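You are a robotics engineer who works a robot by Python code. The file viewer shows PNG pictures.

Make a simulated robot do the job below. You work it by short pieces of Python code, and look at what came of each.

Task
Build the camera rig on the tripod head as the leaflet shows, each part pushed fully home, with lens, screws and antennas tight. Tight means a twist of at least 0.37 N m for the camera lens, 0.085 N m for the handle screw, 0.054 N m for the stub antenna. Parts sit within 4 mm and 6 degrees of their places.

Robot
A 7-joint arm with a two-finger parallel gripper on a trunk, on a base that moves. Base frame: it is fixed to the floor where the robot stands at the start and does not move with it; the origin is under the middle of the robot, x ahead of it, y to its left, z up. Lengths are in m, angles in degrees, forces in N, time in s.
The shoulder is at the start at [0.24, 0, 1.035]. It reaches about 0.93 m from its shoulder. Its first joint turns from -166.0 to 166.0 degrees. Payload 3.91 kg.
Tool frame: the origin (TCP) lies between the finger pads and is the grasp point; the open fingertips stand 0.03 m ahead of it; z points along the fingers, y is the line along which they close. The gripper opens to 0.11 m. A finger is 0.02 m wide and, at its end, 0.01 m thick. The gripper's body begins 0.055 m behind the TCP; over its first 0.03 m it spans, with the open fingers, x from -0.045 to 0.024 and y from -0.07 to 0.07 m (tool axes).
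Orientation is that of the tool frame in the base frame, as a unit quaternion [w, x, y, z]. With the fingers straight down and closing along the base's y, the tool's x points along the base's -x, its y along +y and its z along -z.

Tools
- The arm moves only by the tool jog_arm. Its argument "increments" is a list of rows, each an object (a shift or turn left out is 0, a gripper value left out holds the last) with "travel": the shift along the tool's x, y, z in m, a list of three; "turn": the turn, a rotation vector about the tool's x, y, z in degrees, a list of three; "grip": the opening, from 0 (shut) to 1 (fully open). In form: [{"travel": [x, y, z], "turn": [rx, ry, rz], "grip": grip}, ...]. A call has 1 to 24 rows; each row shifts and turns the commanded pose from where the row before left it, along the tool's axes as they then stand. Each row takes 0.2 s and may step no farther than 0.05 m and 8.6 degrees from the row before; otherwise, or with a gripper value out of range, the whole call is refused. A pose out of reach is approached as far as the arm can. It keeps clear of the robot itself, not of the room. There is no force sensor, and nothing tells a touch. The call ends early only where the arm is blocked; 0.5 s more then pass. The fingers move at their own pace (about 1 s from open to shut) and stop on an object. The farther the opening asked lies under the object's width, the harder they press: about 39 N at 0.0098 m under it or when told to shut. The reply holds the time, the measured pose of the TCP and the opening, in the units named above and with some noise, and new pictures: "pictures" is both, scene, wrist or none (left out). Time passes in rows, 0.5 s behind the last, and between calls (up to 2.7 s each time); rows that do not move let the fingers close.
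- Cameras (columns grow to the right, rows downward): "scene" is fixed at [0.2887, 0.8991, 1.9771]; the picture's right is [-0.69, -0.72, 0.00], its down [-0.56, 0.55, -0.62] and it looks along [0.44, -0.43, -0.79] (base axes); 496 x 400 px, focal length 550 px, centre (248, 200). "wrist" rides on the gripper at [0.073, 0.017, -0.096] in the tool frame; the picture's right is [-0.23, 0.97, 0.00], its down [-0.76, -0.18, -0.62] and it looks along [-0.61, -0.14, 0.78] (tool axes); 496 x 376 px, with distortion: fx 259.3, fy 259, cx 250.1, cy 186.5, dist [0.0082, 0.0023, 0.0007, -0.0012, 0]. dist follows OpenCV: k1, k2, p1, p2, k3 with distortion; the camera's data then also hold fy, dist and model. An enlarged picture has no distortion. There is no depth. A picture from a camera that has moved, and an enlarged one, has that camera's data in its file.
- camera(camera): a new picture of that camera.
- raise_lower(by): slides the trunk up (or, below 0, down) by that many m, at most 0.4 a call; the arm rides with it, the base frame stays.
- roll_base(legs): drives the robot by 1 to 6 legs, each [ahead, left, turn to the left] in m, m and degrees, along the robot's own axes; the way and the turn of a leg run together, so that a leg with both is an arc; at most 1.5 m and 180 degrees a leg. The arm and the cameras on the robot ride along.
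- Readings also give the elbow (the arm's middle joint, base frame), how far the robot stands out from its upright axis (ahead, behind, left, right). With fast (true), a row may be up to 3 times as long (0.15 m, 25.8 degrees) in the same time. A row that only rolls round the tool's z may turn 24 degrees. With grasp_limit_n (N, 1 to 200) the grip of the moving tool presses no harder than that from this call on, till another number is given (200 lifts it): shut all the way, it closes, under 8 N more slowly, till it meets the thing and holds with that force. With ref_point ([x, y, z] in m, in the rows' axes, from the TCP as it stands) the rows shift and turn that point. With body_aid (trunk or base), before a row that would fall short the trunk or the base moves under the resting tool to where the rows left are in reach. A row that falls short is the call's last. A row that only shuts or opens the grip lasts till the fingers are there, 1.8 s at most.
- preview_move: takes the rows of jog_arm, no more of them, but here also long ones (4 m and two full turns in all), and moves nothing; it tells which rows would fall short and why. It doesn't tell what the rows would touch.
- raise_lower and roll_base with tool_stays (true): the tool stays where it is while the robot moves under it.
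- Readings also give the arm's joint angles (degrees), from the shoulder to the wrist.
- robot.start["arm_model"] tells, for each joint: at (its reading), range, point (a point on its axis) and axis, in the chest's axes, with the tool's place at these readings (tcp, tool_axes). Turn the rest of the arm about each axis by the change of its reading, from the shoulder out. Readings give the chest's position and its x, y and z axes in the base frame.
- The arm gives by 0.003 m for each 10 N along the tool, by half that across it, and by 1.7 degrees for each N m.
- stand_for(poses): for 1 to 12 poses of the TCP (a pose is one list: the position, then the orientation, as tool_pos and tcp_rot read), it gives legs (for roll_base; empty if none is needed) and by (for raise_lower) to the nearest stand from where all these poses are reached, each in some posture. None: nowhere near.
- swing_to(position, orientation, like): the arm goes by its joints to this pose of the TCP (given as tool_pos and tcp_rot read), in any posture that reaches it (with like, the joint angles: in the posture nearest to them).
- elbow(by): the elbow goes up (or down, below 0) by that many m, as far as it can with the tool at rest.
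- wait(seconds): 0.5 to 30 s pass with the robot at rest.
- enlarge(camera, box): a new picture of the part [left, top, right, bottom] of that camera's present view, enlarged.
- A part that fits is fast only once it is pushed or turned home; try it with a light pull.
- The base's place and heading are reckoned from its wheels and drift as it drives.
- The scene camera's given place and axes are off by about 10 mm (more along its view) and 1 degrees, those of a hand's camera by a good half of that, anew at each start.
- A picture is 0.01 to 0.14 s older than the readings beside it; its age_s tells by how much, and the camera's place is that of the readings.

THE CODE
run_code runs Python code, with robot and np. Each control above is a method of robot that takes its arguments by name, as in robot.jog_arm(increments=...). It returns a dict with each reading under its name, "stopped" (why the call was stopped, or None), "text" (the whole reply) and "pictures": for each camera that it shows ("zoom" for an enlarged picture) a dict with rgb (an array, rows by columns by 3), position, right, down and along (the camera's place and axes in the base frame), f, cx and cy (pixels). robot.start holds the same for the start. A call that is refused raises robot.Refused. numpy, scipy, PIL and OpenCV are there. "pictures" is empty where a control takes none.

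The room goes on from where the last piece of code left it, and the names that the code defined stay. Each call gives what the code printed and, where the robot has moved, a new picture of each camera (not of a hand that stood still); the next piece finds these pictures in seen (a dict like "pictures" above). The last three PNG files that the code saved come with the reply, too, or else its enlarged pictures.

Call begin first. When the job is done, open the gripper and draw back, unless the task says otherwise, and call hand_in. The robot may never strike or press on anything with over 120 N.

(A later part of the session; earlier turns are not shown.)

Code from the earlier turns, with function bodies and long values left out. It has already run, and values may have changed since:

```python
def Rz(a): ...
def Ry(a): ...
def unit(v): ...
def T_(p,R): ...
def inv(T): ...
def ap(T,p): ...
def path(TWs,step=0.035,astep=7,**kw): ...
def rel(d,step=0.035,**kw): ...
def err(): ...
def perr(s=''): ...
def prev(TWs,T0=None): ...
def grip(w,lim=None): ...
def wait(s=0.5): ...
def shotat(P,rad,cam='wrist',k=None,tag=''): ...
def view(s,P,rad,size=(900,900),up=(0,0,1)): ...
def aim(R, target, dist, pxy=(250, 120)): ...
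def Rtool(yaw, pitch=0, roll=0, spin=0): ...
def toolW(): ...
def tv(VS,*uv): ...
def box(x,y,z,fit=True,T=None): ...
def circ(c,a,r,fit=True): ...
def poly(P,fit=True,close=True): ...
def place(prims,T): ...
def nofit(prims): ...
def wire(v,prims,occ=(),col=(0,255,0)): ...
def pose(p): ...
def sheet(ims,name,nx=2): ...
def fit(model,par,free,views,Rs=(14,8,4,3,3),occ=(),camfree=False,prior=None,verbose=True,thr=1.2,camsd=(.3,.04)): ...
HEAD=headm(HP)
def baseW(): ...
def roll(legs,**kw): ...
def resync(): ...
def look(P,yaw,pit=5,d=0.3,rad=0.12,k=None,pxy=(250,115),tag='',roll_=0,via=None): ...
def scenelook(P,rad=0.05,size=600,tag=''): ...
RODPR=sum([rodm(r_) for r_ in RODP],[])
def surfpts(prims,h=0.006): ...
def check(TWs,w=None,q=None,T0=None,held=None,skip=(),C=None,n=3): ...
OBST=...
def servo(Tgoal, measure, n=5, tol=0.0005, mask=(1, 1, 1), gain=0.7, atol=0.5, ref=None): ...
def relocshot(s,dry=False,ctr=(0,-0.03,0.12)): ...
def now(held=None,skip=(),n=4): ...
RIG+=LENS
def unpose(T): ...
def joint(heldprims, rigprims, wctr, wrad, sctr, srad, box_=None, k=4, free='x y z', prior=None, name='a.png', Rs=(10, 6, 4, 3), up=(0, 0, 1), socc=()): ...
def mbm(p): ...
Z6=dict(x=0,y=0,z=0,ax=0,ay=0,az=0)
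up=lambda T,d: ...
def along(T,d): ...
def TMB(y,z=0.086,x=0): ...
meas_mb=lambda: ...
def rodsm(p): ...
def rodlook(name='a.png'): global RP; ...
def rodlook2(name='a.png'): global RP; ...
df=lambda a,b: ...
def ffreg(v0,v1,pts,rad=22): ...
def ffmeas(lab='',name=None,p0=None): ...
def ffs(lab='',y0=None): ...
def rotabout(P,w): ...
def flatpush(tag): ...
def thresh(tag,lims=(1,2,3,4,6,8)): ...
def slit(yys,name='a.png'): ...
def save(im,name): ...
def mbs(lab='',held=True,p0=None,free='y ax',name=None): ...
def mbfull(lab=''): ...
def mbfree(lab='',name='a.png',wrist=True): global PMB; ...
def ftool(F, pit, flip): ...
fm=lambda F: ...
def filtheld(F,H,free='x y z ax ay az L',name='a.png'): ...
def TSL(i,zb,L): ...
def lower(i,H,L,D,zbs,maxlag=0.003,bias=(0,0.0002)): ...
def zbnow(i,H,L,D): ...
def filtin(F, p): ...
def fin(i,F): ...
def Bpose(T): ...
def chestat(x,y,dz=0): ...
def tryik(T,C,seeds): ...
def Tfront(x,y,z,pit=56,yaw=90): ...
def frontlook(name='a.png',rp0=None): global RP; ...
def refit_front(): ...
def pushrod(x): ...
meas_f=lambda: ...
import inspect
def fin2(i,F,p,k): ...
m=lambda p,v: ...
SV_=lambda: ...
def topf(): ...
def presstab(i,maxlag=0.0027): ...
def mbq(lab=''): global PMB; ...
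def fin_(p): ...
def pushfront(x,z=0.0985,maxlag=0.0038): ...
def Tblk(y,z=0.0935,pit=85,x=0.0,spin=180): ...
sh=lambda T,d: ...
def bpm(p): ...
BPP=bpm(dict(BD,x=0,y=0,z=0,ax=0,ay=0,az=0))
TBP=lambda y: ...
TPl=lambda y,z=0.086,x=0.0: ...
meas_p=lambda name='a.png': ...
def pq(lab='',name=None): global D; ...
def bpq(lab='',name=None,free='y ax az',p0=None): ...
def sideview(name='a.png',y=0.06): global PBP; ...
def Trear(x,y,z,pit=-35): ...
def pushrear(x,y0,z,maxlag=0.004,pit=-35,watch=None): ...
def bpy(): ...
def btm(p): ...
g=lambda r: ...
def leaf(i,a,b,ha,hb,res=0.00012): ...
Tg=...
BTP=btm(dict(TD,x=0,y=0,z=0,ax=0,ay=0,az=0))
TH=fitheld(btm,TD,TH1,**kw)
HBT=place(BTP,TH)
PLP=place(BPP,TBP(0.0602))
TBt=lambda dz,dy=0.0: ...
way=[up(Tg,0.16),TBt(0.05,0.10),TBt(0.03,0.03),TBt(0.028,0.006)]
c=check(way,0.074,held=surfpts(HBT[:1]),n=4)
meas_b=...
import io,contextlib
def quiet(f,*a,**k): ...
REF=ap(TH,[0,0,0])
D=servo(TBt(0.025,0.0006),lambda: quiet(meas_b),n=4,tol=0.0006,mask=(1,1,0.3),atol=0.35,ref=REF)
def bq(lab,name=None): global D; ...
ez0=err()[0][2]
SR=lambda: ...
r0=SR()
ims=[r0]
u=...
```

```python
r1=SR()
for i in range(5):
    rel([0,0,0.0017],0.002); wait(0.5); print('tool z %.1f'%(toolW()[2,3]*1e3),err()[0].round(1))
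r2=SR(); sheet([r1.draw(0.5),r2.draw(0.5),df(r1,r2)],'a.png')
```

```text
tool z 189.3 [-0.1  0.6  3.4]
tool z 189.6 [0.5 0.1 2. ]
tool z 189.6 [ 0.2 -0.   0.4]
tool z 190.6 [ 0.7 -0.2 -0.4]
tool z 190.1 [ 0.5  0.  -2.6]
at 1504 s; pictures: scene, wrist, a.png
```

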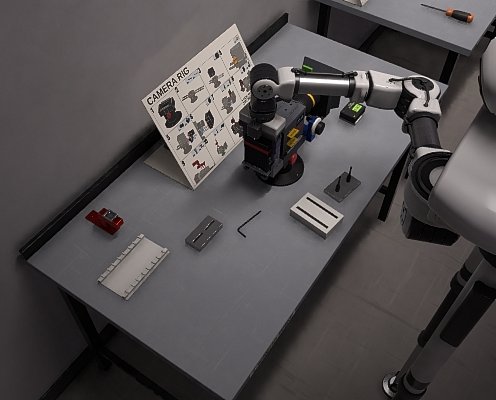

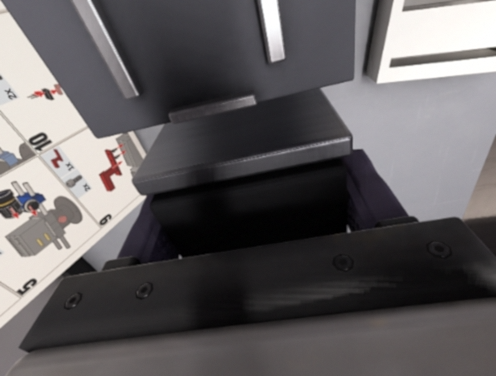

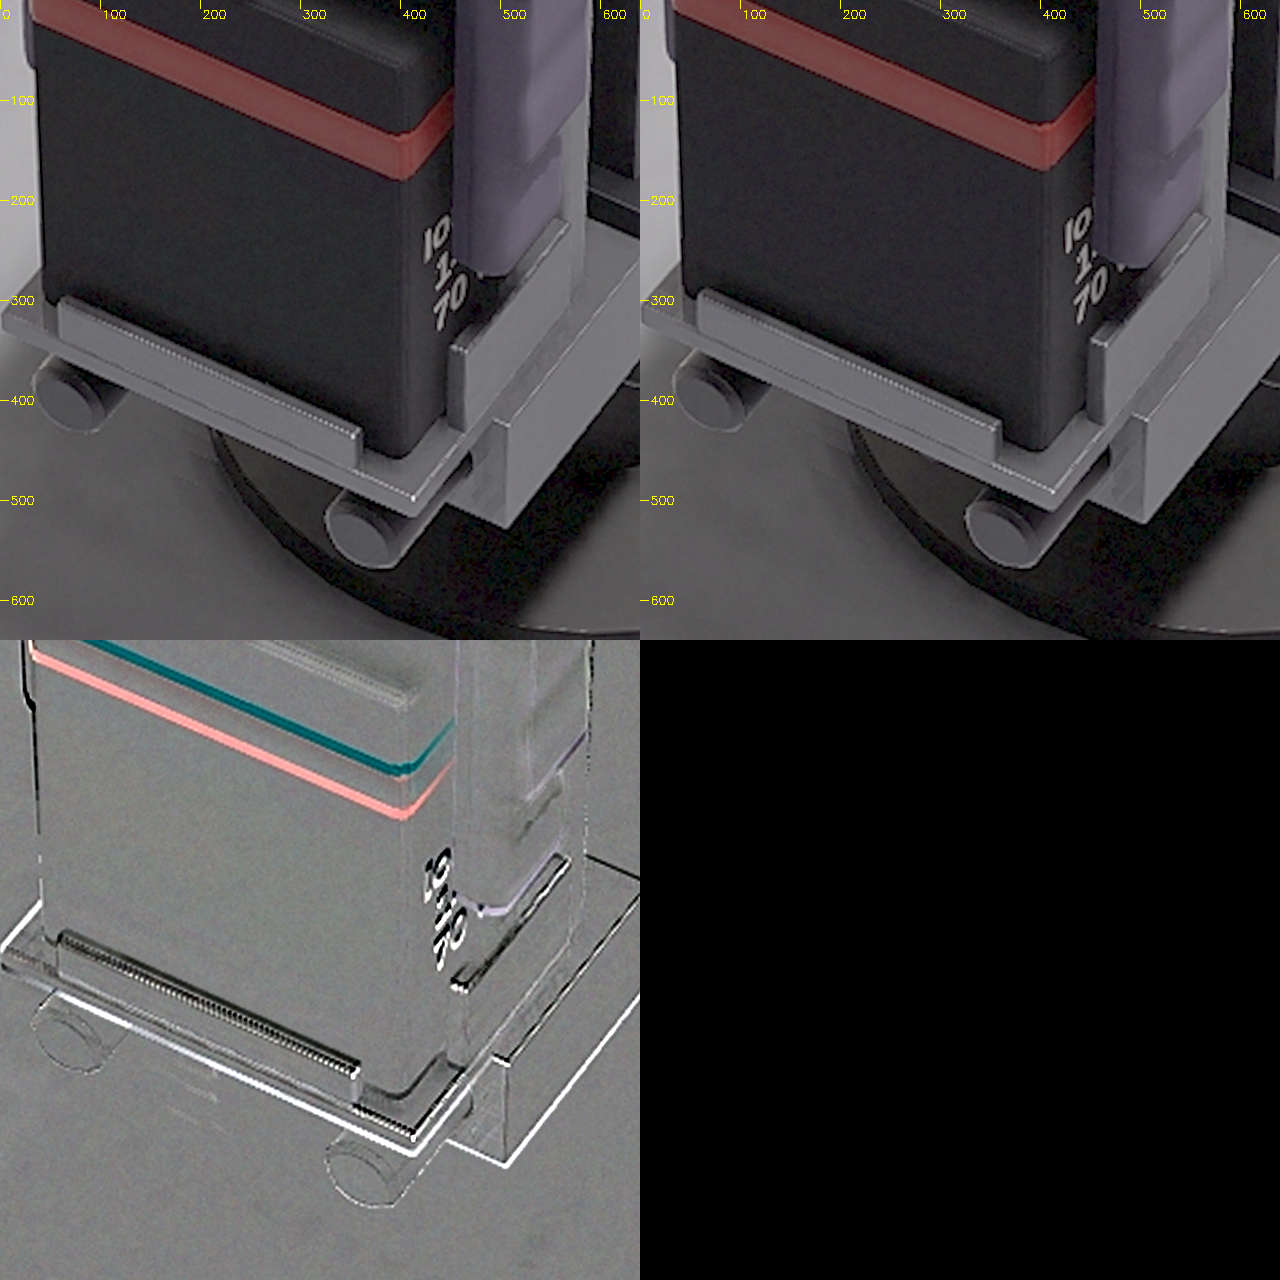

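```python
rel([0,0,-0.002],0.002); rel([0,0,-0.0015],0.002); wait(0.5); perr()
grip(0.082); grip(0.10); rel([0,0,0.02],0.01); rel([0,0,0.07],0.02)
BTW=place(BTP,T_([0,0.1084,0.1178],np.eye(3))); OBST['battery']=BTW[:1]; bpq.extra=nofit(BTW)
sideview()
```

```text
pos [-0.0002  0.108   0.1893] err mm [0.8 0.7 0.1] deg [-0.11  0.02 -0.01] w 0.074 J [68, 86, -86, 105, 87, -95, -53]
  -> [-0.06  0.09  0.33] [79, 98, -74, 114, 103, -96, 17] margin 16 | fingers-battery 38; fingers-plate 40; fingers-body 47
  -> [-0.085  0.043  0.275] [88, 94, -79, 120, 95, -91, 32] margin 20 | fingers-body 42; fingers-battery 46; fingers-plate 46
fit n [727, 473] med px 0.87 x=0.05(0.07) y=60.20(0.05) z=85.91(0.10) ax=0.07(0.05) ay=0.00(0.06) az=-0.11(0.04)
at 1513 s; pictures: scene, wrist, a.png, b.png
```

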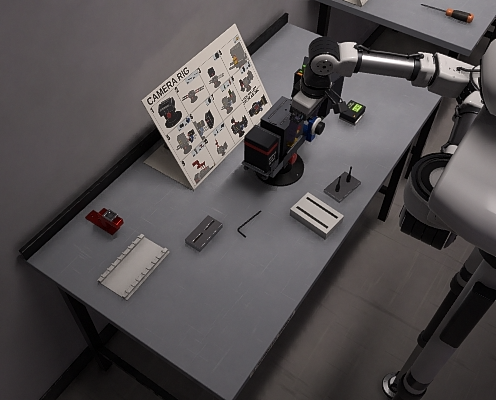

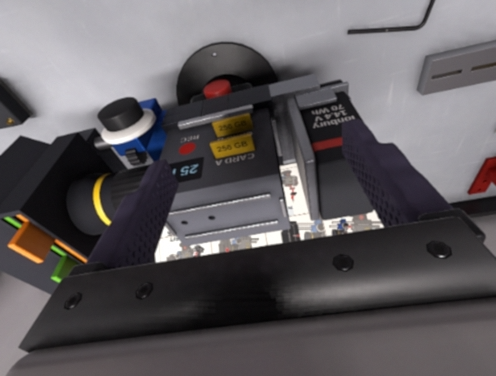

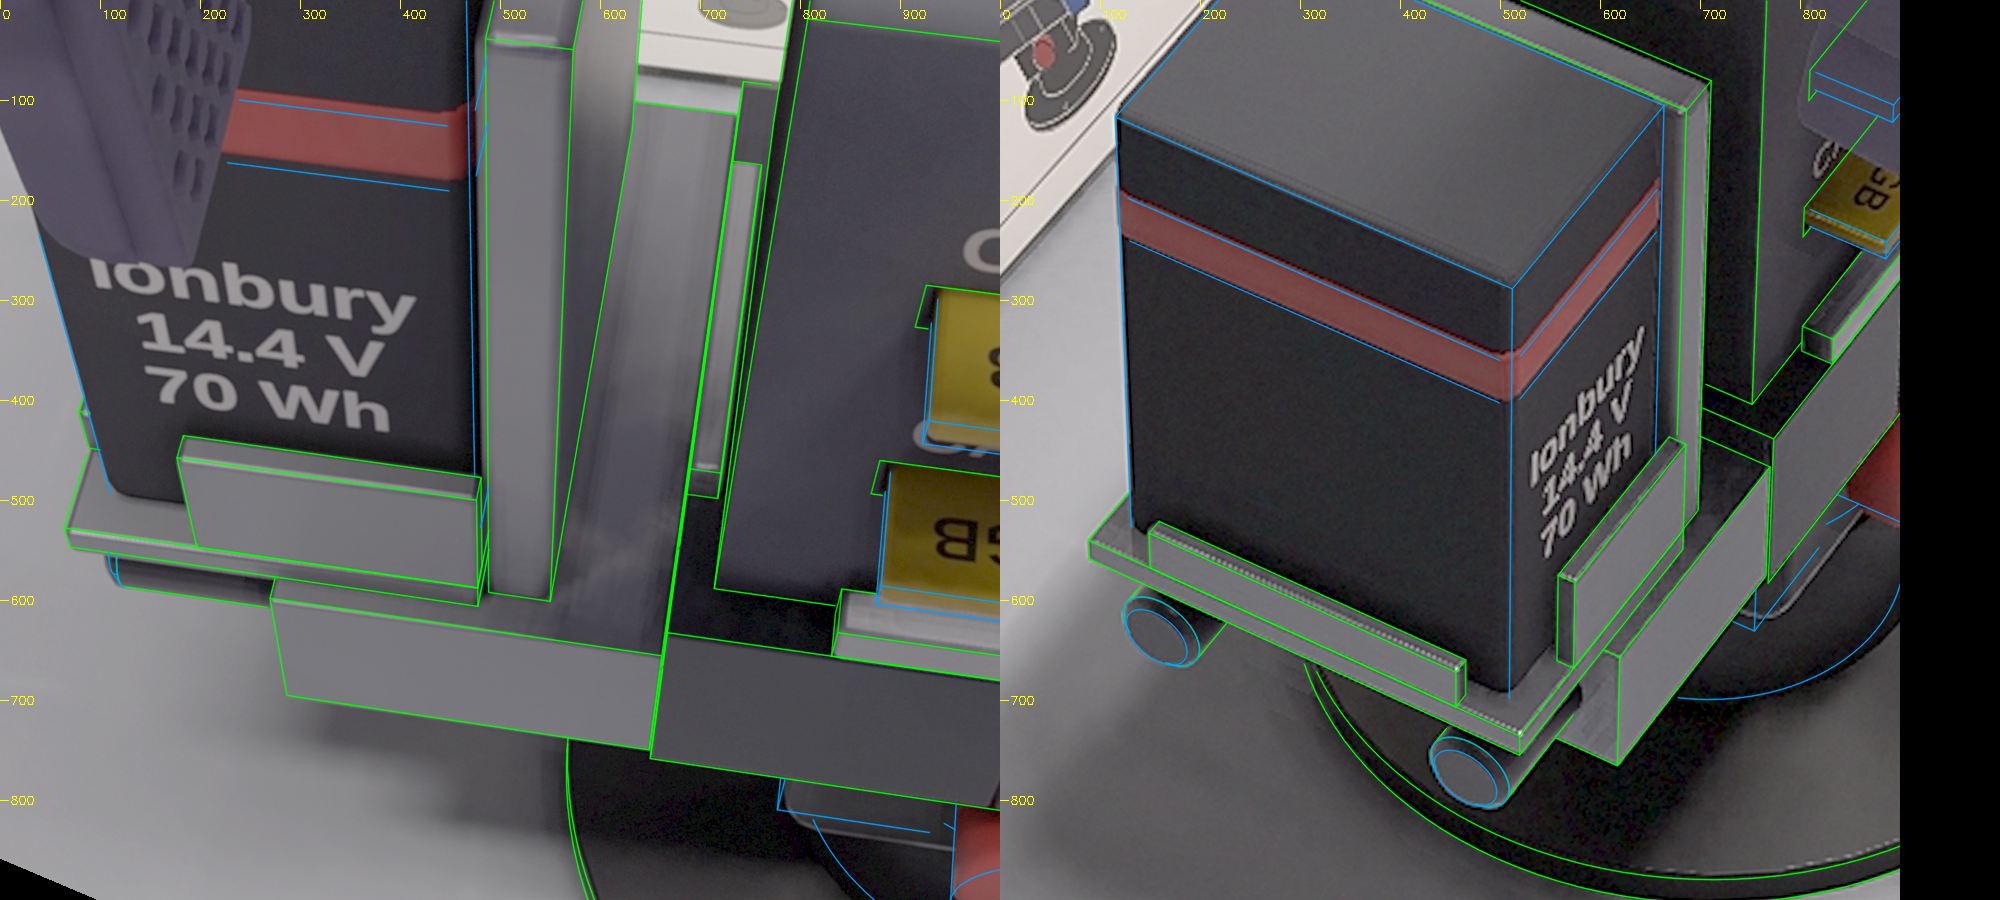

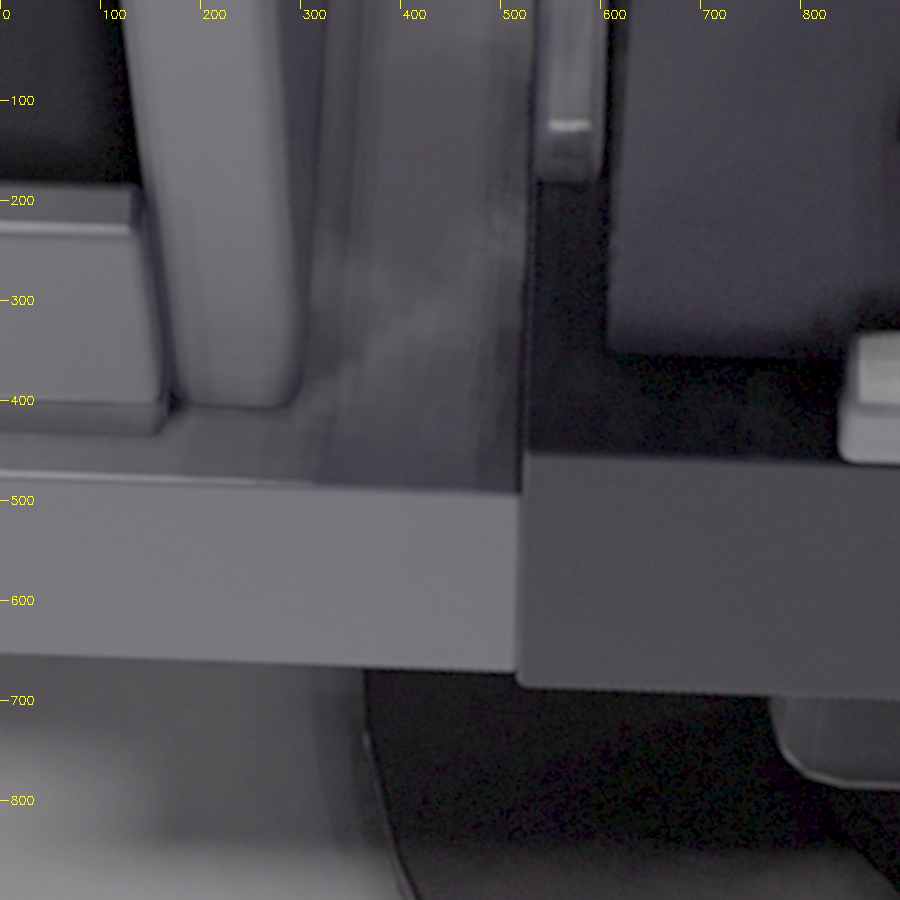

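```python
path([T_([-0.06,0.12,0.34],Rtool(0,5)),T_([-0.02,0.40,0.30],Rtool(0,10))])
PHd=np.array([0.28,0.465,0.04])
sheet([scenelook(PHd,0.08,900).draw(0.6)],'a.png')
for y_,p_,d_ in ((0,25,0.30),(0,35,0.26),(45,25,0.3),(-45,25,0.3),(70,25,0.3),(-70,25,0.3),(0,5,0.3)):
    T=aim(Rtool(y_,p_),PHd,d_,(250,115)); c=check([T],0.10); print(y_,p_,prev([T])[:70])
```

```text
-> [0.174 0.475 0.185] [14, 97, -100, 76, 76, -70, 66] margin 17 | arm-battery 147; arm-plate 163; arm-body 171
0 25 every row is in reach
  -> [0.184 0.471 0.142] [16, 94, -106, 81, 61, -63, 77] margin 17 | fingers-handle 60; fingers-rack 93; arm-battery 127
0 35 every row is in reach
  -> [0.198 0.397 0.185] [27, 89, -90, 73, 88, -64, 1] margin 18 | arm-battery 95; arm-plate 108; arm-body 114
45 25 every row is in reach
  -> [0.212 0.547 0.185] [-23, 91, -107, 15, 82, -84, 85] margin -99 | arm-wall 166; arm-battery 192; arm-plate 211
-45 25 would fall short: row 1 (row 1: the arm is stretched; short by 0.003 m
  -> [0.235 0.369 0.185] [21, 86, -83, 50, 99, -74, -43] margin 18 | body-leaflet 68; cam-leaflet 73; arm-battery 83
70 25 every row is in reach
  -> [0.253 0.568 0.185] [-22, 92, -110, 19, 83, -94, 109] margin -99 | fingers-wall 58; body-wall 62; arm-wall 169
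-70 25 would fall short: row 1 (row 1: the arm is stretched; short by 0.075 m
  -> [0.23  0.475 0.212] [-16, 93, -96, 6, 94, -88, 22] margin -99 | arm-wall 114; arm-battery 166; arm-plate 183
0 5 would fall short: row 1 (row 1: the arm is stretched; short by 0.004 m
at 1516 s; pictures: scene, wrist, a.png
```

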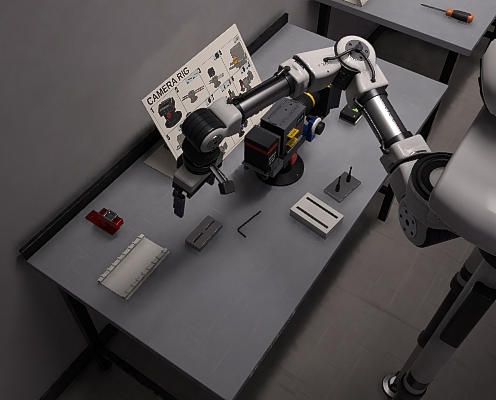

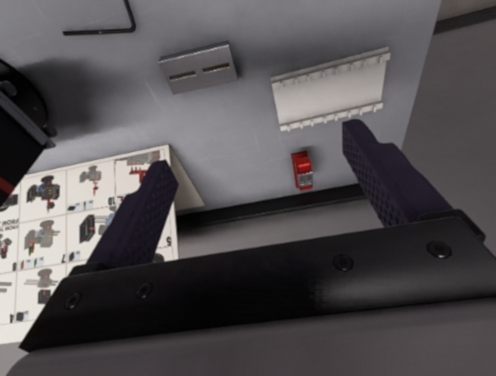

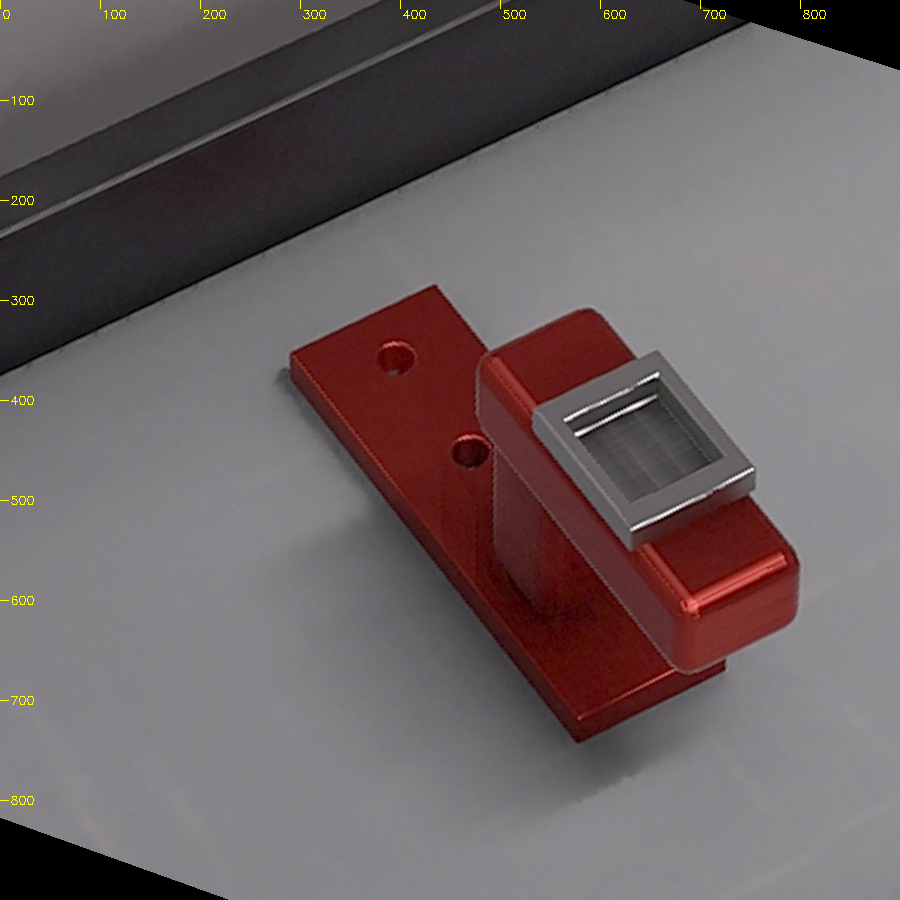

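```python
roll([[0.052,0.025,0]]); resync(); print(np.round(baseW()[:3,3],4))
T=aim(Rtool(30,0),np.array([0,0.0,0.15]),0.36,(250,115)); print(check([T],0.10),prev([T])[:60])
s=look((0,0.0,0.15),30,0,0.36,0.17,k=3.5)
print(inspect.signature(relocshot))
if s is not None: relocshot(s); print(np.round(baseW(),4))
```

```text
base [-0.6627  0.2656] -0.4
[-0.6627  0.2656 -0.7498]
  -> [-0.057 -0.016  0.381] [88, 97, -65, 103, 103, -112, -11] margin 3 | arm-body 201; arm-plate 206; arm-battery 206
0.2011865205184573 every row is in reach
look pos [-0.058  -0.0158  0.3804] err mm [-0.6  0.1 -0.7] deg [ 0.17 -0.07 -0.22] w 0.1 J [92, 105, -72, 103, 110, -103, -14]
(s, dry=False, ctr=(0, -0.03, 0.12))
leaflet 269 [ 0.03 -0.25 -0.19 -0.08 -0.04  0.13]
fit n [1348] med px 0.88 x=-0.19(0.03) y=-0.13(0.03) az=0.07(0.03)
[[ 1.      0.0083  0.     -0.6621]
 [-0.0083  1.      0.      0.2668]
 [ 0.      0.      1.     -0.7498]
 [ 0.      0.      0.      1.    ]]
at 1524 s; pictures: scene, wrist, loc.png
```

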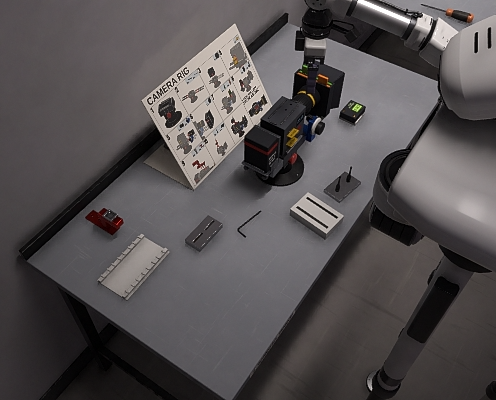

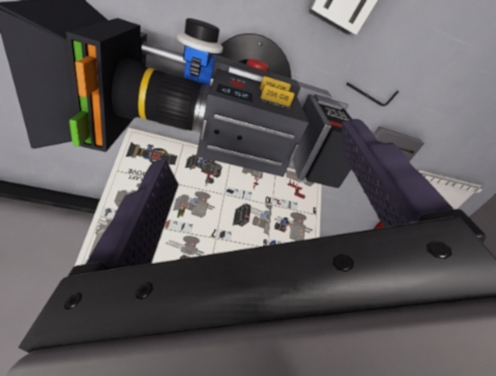

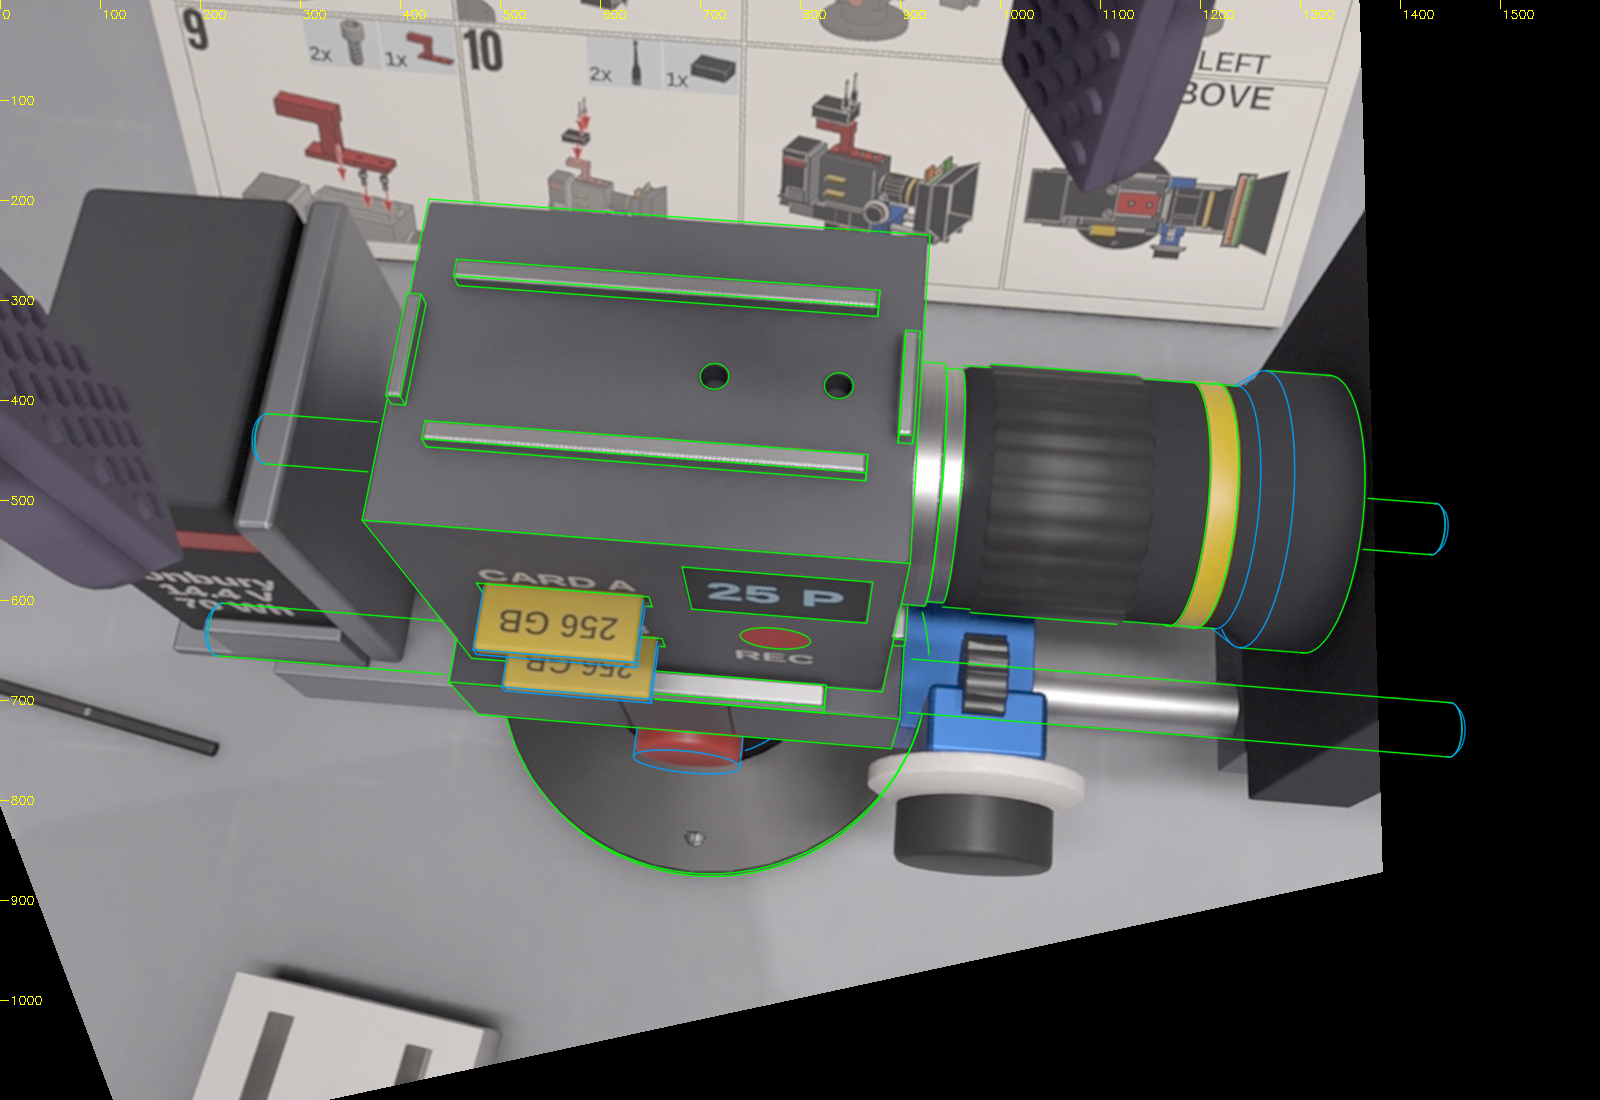

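```python
PHd=np.array([0.27,0.465,0.045]); HS_=[]
w=[T_([-0.04,0.2,0.36],Rtool(20,5)),T_([0.10,0.42,0.28],Rtool(0,15))]; c=check(w,0.10); path(w)
for y_,p_,d_ in ((0,25,0.26),(75,25,0.26),(130,5,0.27)):
    R=Rtool(y_,p_) if y_<100 else Ry(-18)@Rtool(y_,p_)
    T=aim(R,PHd,d_,(250,115)); c=check([T],0.10); t=prev([T]); print(t[:60])
    if c>0.025 and t.startswith('every'):
        path([T]); wait(0.5); HS_.append(shotat(PHd,0.08,k=5)); _=now()
HV_=[view(s_,PHd,0.072,(900,900)) for s_ in HS_]
sheet([v.draw(0.55) for v in HV_],'a.png')
```

```text
-> [-0.04  0.2   0.36] [77, 111, -71, 121, 115, -89, 28] margin 12 | arm-battery 239; arm-body 242; arm-plate 246
  -> [0.1  0.42 0.28] [34, 114, -95, 103, 98, -74, 69] margin 9 | arm-battery 239; arm-body 245; arm-plate 247
  -> [0.193 0.471 0.163] [21, 97, -103, 87, 73, -68, 72] margin 19 | fingers-handle 73; arm-battery 133; arm-plate 148
every row is in reach
   now J [21, 96, -102, 87, 73, -69, 72] fingers-handle 73; arm-battery 131; arm-plate 145; arm-body 152
  -> [0.244 0.393 0.163] [28, 86, -90, 64, 103, -69, -42] margin 28 | cam-leaflet 60; fingers-wall 66; body-wall 69
every row is in reach
   now J [28, 87, -91, 64, 104, -69, -42] cam-leaflet 61; fingers-wall 67; body-wall 70; fingers-handle 77
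  -> [0.242 0.432 0.189] [20, 96, -98, 69, 90, -72, -81] margin 28 | cam-leaflet 60; fingers-wall 66; body-wall 70
every row is in reach
   now J [20, 95, -97, 69, 89, -73, -80] fingers-wall 79; fingers-handle 89; arm-wall 127; arm-battery 129
at 1536 s; pictures: scene, wrist, a.png
```

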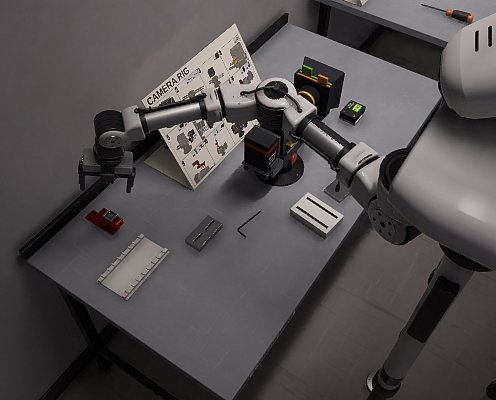

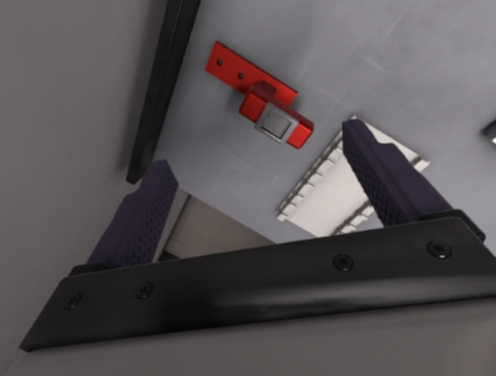

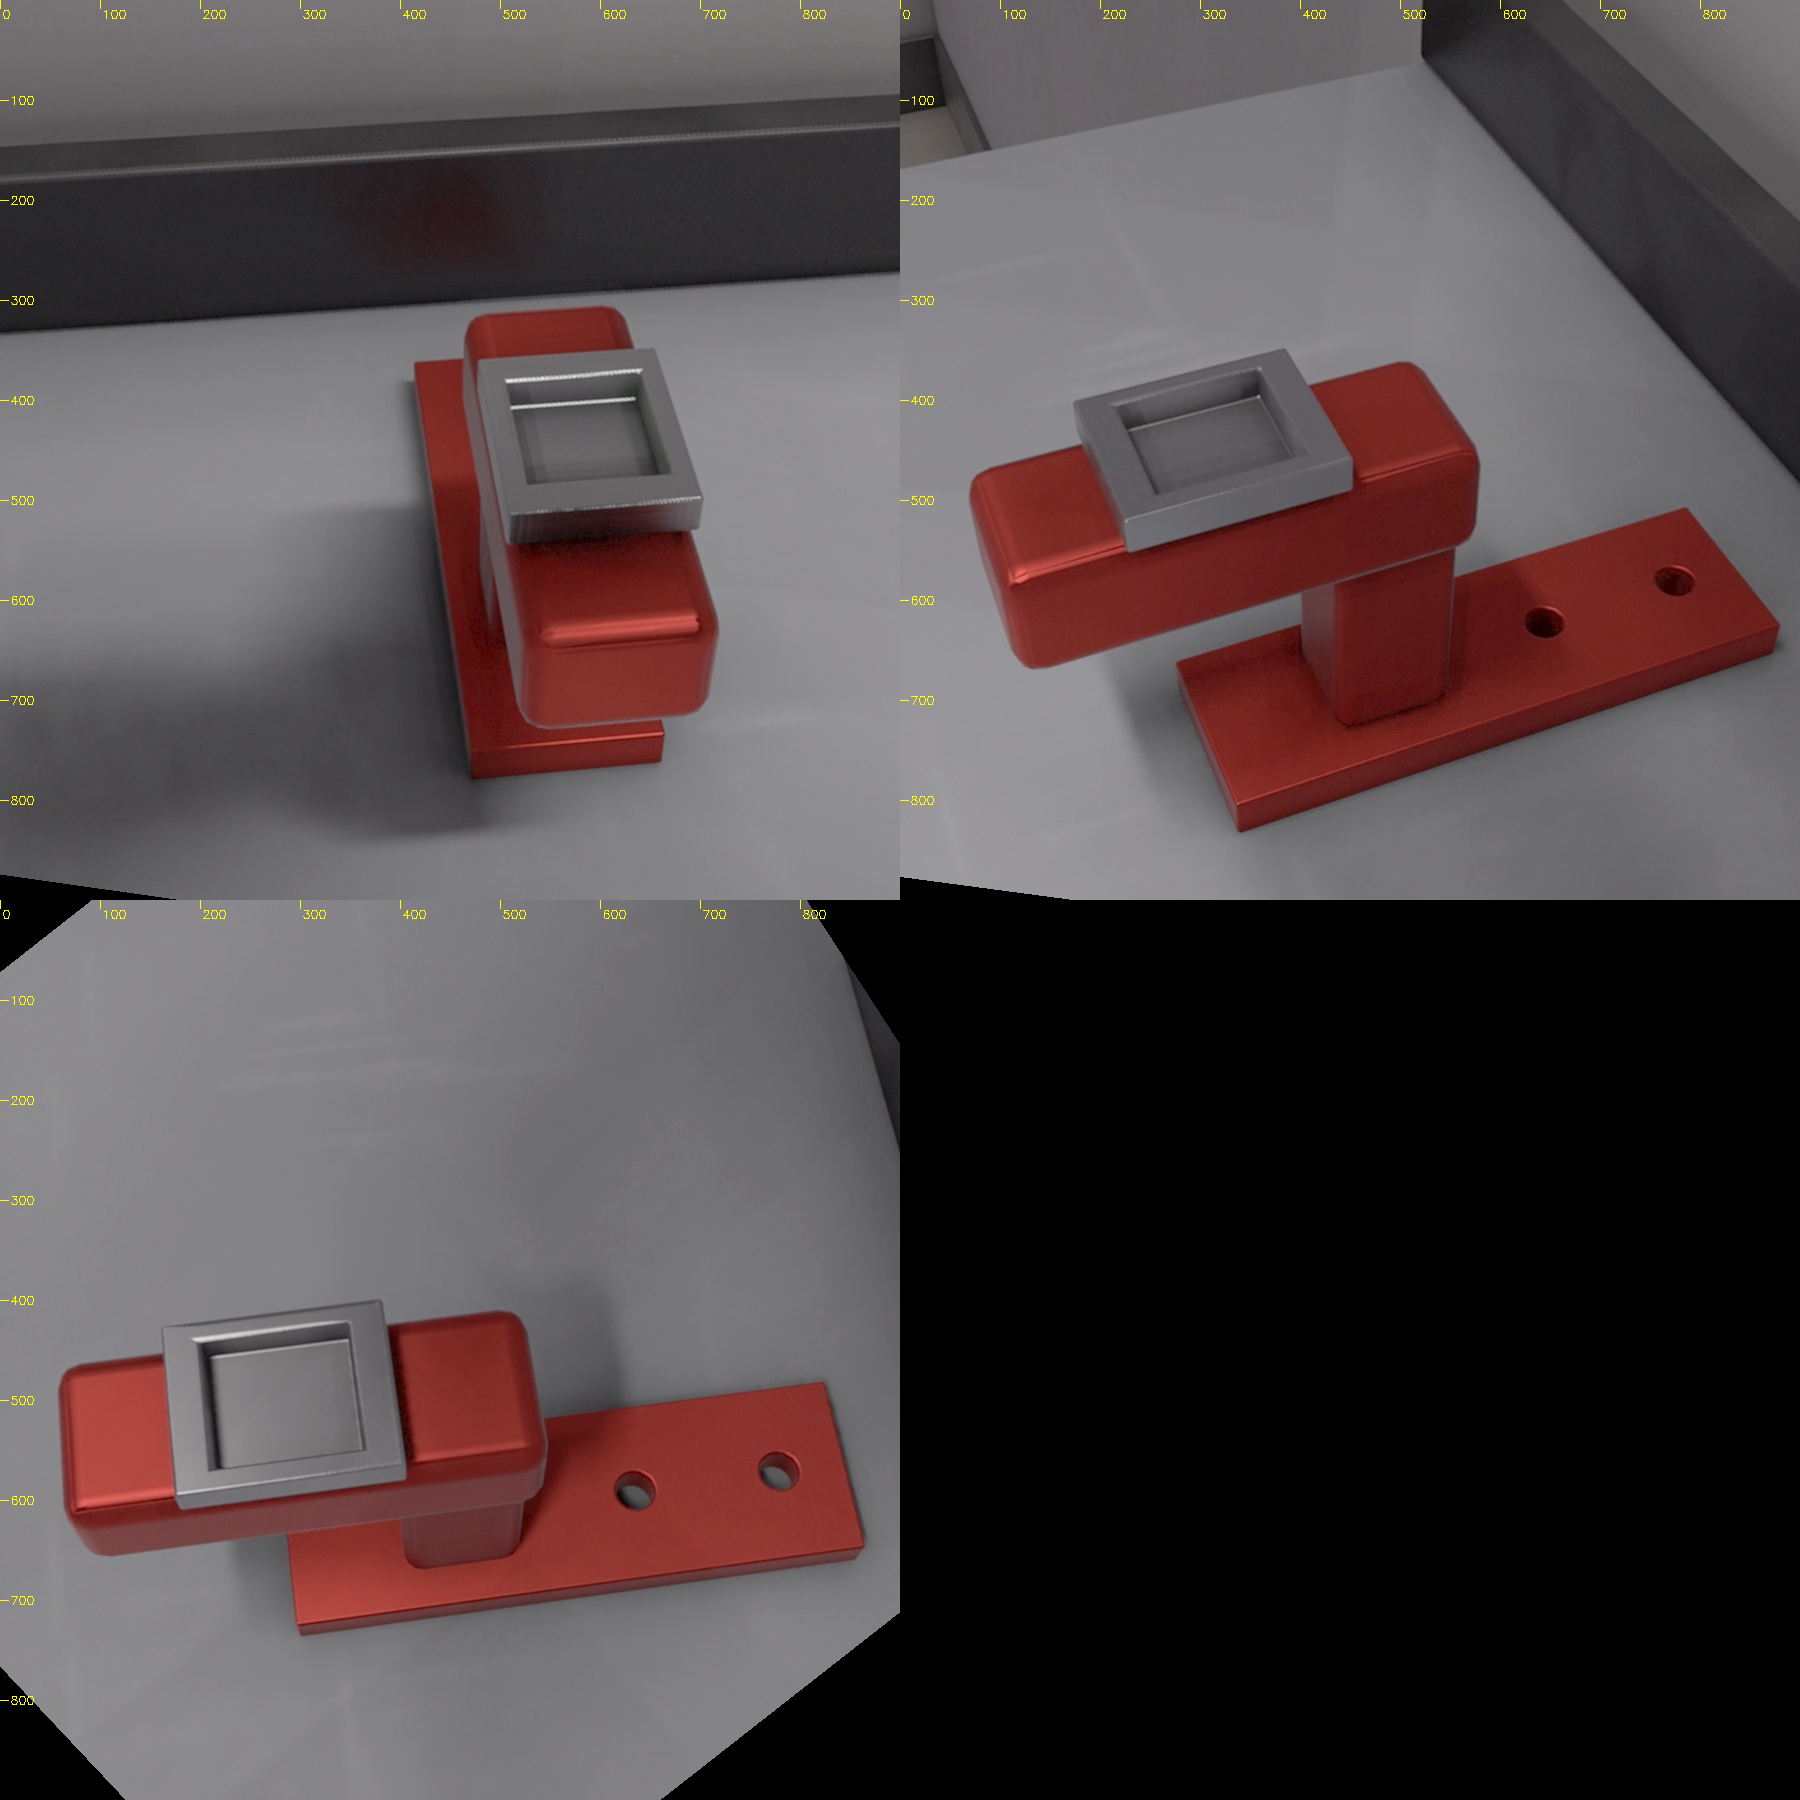

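```python
pts={'ft_rear_R':[(664,731),(338,803),(298,724)],'ft_front_R':[None,(879,625),(864,646)],'ft_front_L':[(415,362),(787,508),(825,483)],'ft_rear_L':[(470,750),(277,662),None],
'h0':[None,(645,622),(635,591)],'h1':[None,(774,581),(779,571)],
'shoe_rear_R':[(703,497),(226,521),(177,596)],'shoe_front_R':[(655,349),(453,457),(406,564)],'shoe_rear_L':[(509,513),(174,403),(163,428)],'shoe_front_L':[(479,361),(386,348),(381,400)],
'in_rear_R':[(671,474),(258,494),(208,571)],'in_front_L':[(504,380),(362,367),(351,422)],'floor_front_L':[(510,407),(359,396),(348,439)],'bar_rear_R':[(712,625),(114,581),(75,611)],'post_rear_R':[None,(441,728),(415,668)],'shoe_bot':[(698,528),(229,551),(183,608)]}
Q={k:g(tv(HV_,*u)) for k,u in pts.items()}
d=unit(np.r_[(Q['ft_rear_R']-Q['ft_front_R'])[:2],0]); az=np.degrees(np.arctan2(d[1],d[0]))-90; O=(Q['ft_rear_R']+Q['ft_front_L'])/2; O[2]=0; Th_=T_(O,Rz(az)); print(O,az)
for k in Q: print(k,(ap(inv(Th_),Q[k])*1e3).round(1))
```

```text
[0.2888 0.4493 0.    ] -269.1739299929783
ft_rear_R [-15.   50.2   7.9]
ft_front_R [-15.  -50.6   4.8]
ft_front_L [ 15.  -50.2   7.3]
ft_rear_L [16.4 50.   7.5]
h0 [  0.9 -12.4   5.8]
h1 [  0.9 -38.8   5.3]
shoe_rear_R [-12.   61.3  71.8]
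shoe_front_R [-12.3  29.6  71.7]
shoe_rear_L [13.7 61.  71.6]
shoe_front_L [13.3 29.4 71.7]
in_rear_R [-8.9 56.3 71.8]
in_front_L [10.4 34.2 71.8]
floor_front_L [ 9.7 35.  67.3]
bar_rear_R [-9.8 76.7 64.5]
post_rear_R [-6.7 29.   5.5]
shoe_bot [-11.8  61.3  66.1]
at 1536 s; pictures: none, as the robot has not moved
```

```python
def hdm(p):
    sx,sy,ix,iy,c=p['sw']/2,p['sl']/2,p['iw']/2,p['il']/2,p['sc']
    pr=[box((-p['w']/2,p['w']/2),(-p['l']/2,p['l']/2),(0,p['h'])),
        box((-0.0095,0.0095),(p['p0'],p['p1']),(p['h'],p['b0']),fit=False),
        box((-p['bw']/2,p['bw']/2),(p['by0'],p['by1']),(p['b0'],p['b1']),fit=False),
        box((-sx,sx),(c-sy,c+sy),(p['b1'],p['sz_'])),
        poly([[-ix,c-iy,p['sz_']+1e-4],[ix,c-iy,p['sz_']+1e-4],[ix,c+iy,p['sz_']+1e-4],[-ix,c+iy,p['sz_']+1e-4]])]
    pr+=[circ([0,p['hy%d'%i],p['h']+1e-4],[0,0,1],p['hr']) for i in (0,1)]
    return place(pr,pose({k:p[k] for k in Z6}))
O2=ap(Th_,[0.0007,0,0])
HD=dict(x=O2[0],y=O2[1],z=0,ax=0,ay=0,az=az+360,w=0.031,l=0.100,h=0.0065,p0=0.009,p1=0.031,b0=0.047,b1=0.066,bw=0.026,by0=0.008,by1=0.080,sw=0.026,sl=0.032,iw=0.019,il=0.022,sc=0.0453,sz_=0.0717,hy0=-0.012,hy1=-0.038,hr=0.0035)
HV4=HV_+[scenelook(PHd,0.072,900)]
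HD=fit(hdm,HD,'x y az w l h sw sl iw il sc sz_ b1 hy0 hy1 hr',HV_,Rs=(10,6,4,3,3),camfree=True,camsd=(0.6,0.08))
sheet([v.draw(0.55,wire(v,hdm(HD))) for v in HV_],'a.png')
```

```text
fit n [268, 395, 354] med px 0.33 x=288.38(0.41) y=449.33(0.38) az=89.95(0.07) w=31.72(0.09) l=99.93(0.17) h=7.62(0.14) sw=25.84(0.07) sl=31.96(0.07) iw=19.51(0.08) il=21.39(0.10) sc=45.07(0.11) sz_=71.69(0.15) b1=65.94(0.17) hy0=-12.04(0.08) hy1=-38.11(0.09) hr=3.58(0.03)
at 1536 s; pictures: a.png
```

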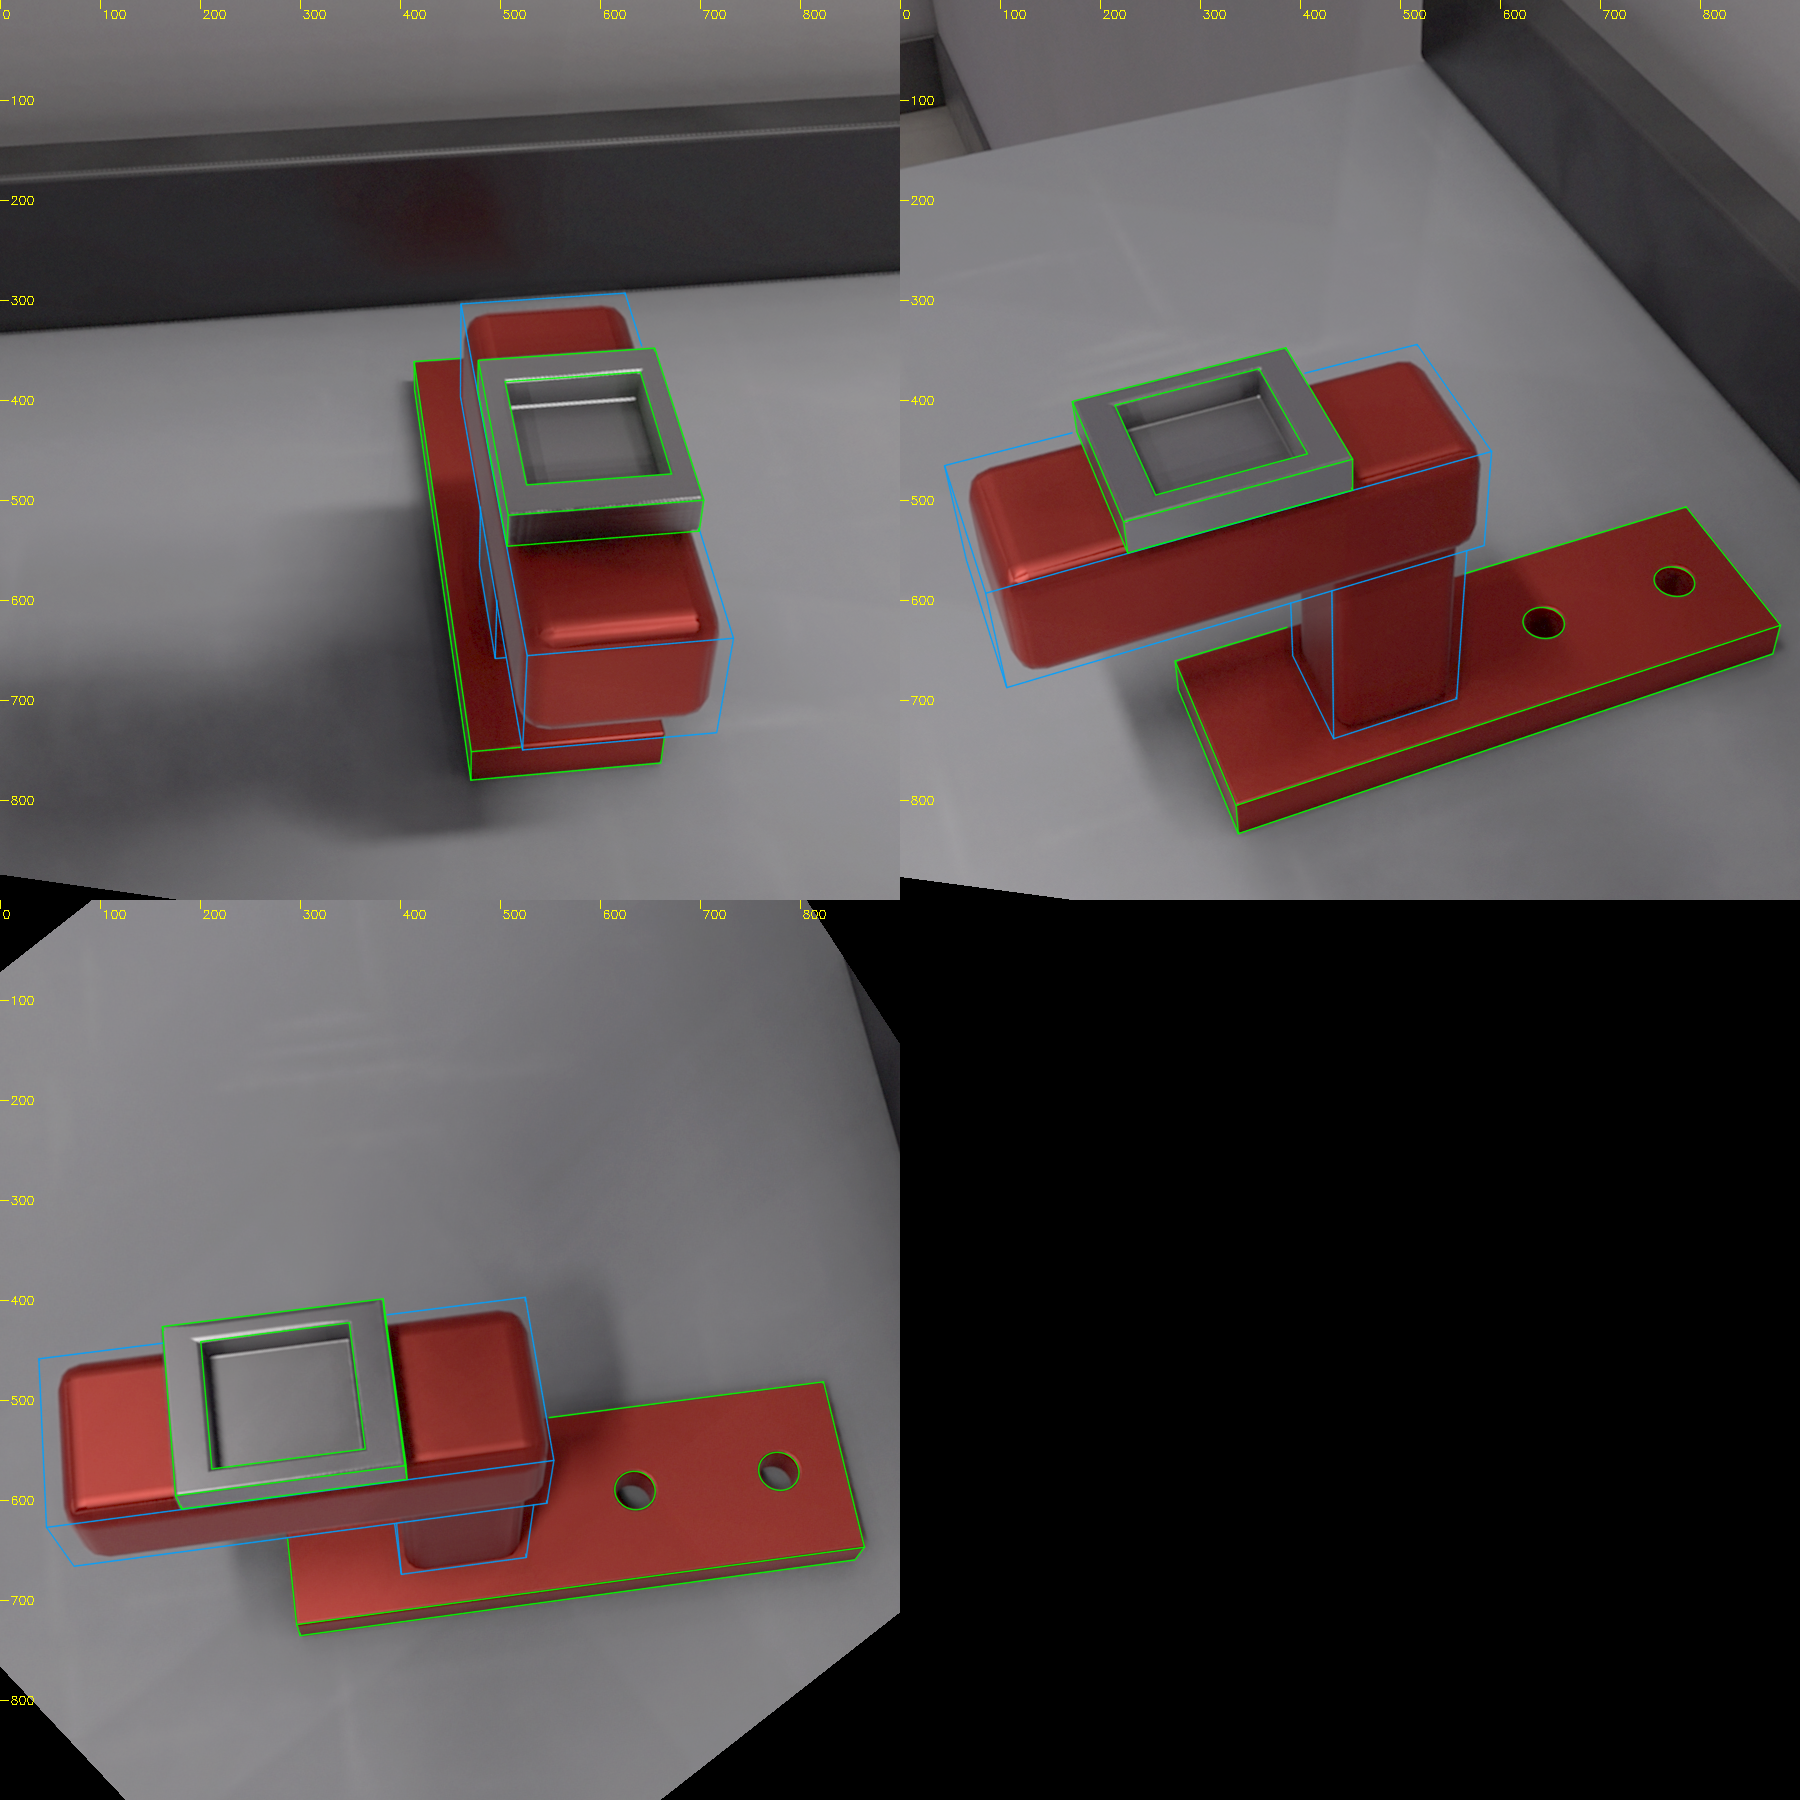

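```python
HD.update(h=0.0078,p0=0.010,p1=0.030,by0=0.009,by1=0.0785,b0=0.048,il=0.022)
HDP=hdm(dict(HD,x=0,y=0,z=0,ax=0,ay=0,az=0)); PD0=pose({k:HD[k] for k in Z6}); OBST['handle']=place(HDP,PD0)
GD=T_([0,0.036,0.070],Rtool(90,-15)); Tg=PD0@GD
grip(0.06)
way=[T_([0.22,0.44,0.19],Ry(-16)@Rtool(160,0)),along(Tg,-0.10),along(Tg,-0.05)]
c=check(way+[Tg],0.06); print(prev(way+[Tg])[:80])
THd=lambda dz,H=None: T_([0,0,0.220+dz],np.eye(3))@(GD if H is None else inv(H))
way2=[along(Tg,-0.10),up(along(Tg,-0.10),0.14),T_([0.05,0.30,0.38],Rtool(130,-10)),THd(0.06),THd(0.002)]
check(way+way2,0.026,held=surfpts(place([q for q in HDP if q['k']=='box'],inv(GD))),skip=('handle',)); print(prev(way+way2)[:80])
```

```text
-> [0.22 0.44 0.19] [20, 97, -100, 76, 86, -73, -103] margin 27 | arm-battery 130; arm-wall 131; arm-plate 146
  -> [0.227 0.449 0.167] [18, 95, -101, 72, 86, -72, -125] margin 27 | fingers-handle 66; cam-wall 72; arm-battery 131
  -> [0.239 0.449 0.118] [15, 91, -103, 67, 84, -69, -126] margin 30 | fingers-handle 23; cam-wall 59; fingers-rack 88
  -> [0.252 0.449 0.07 ] [12, 86, -105, 60, 83, -65, -129] margin 34 | fingers-handle 17; fingers-table 38; cam-wall 46
every row is in reach
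  -> [0.22 0.44 0.19] [20, 97, -100, 76, 86, -73, -103] margin 27 | held-wall 63; arm-battery 130; arm-wall 131
  -> [0.227 0.449 0.167] [18, 95, -101, 72, 86, -72, -125] margin 27 | held-wall 68; cam-wall 72; held-rack 83
  -> [0.239 0.449 0.118] [15, 91, -103, 67, 84, -69, -126] margin 30 | held-wall 41; held-table 48; held-rack 54
  -> [0.227 0.449 0.167] [18, 95, -101, 72, 86, -72, -125] margin 29 | held-wall 51; held-rack 61; cam-wall 63
  -> [0.227 0.449 0.307] [17, 105, -94, 68, 94, -83, -129] margin 19 | held-wall 68; cam-wall 72; arm-battery 140
  -> [0.05 0.3  0.38] [51, 119, -82, 105, 110, -93, -74] margin 5 | arm-wall 156; arm-battery 203; arm-plate 216
  -> [0.    0.036 0.35 ] [80, 118, -86, 107, 105, -92, -64] margin 5 | held-body 56; held-battery 68; held-plate 68
  -> [0.    0.036 0.292] [79, 115, -91, 110, 100, -88, -60] margin 7 | held-body 1; held-lens 25; held-plate 26
every row is in reach
at 1537 s; pictures: scene, wrist
```

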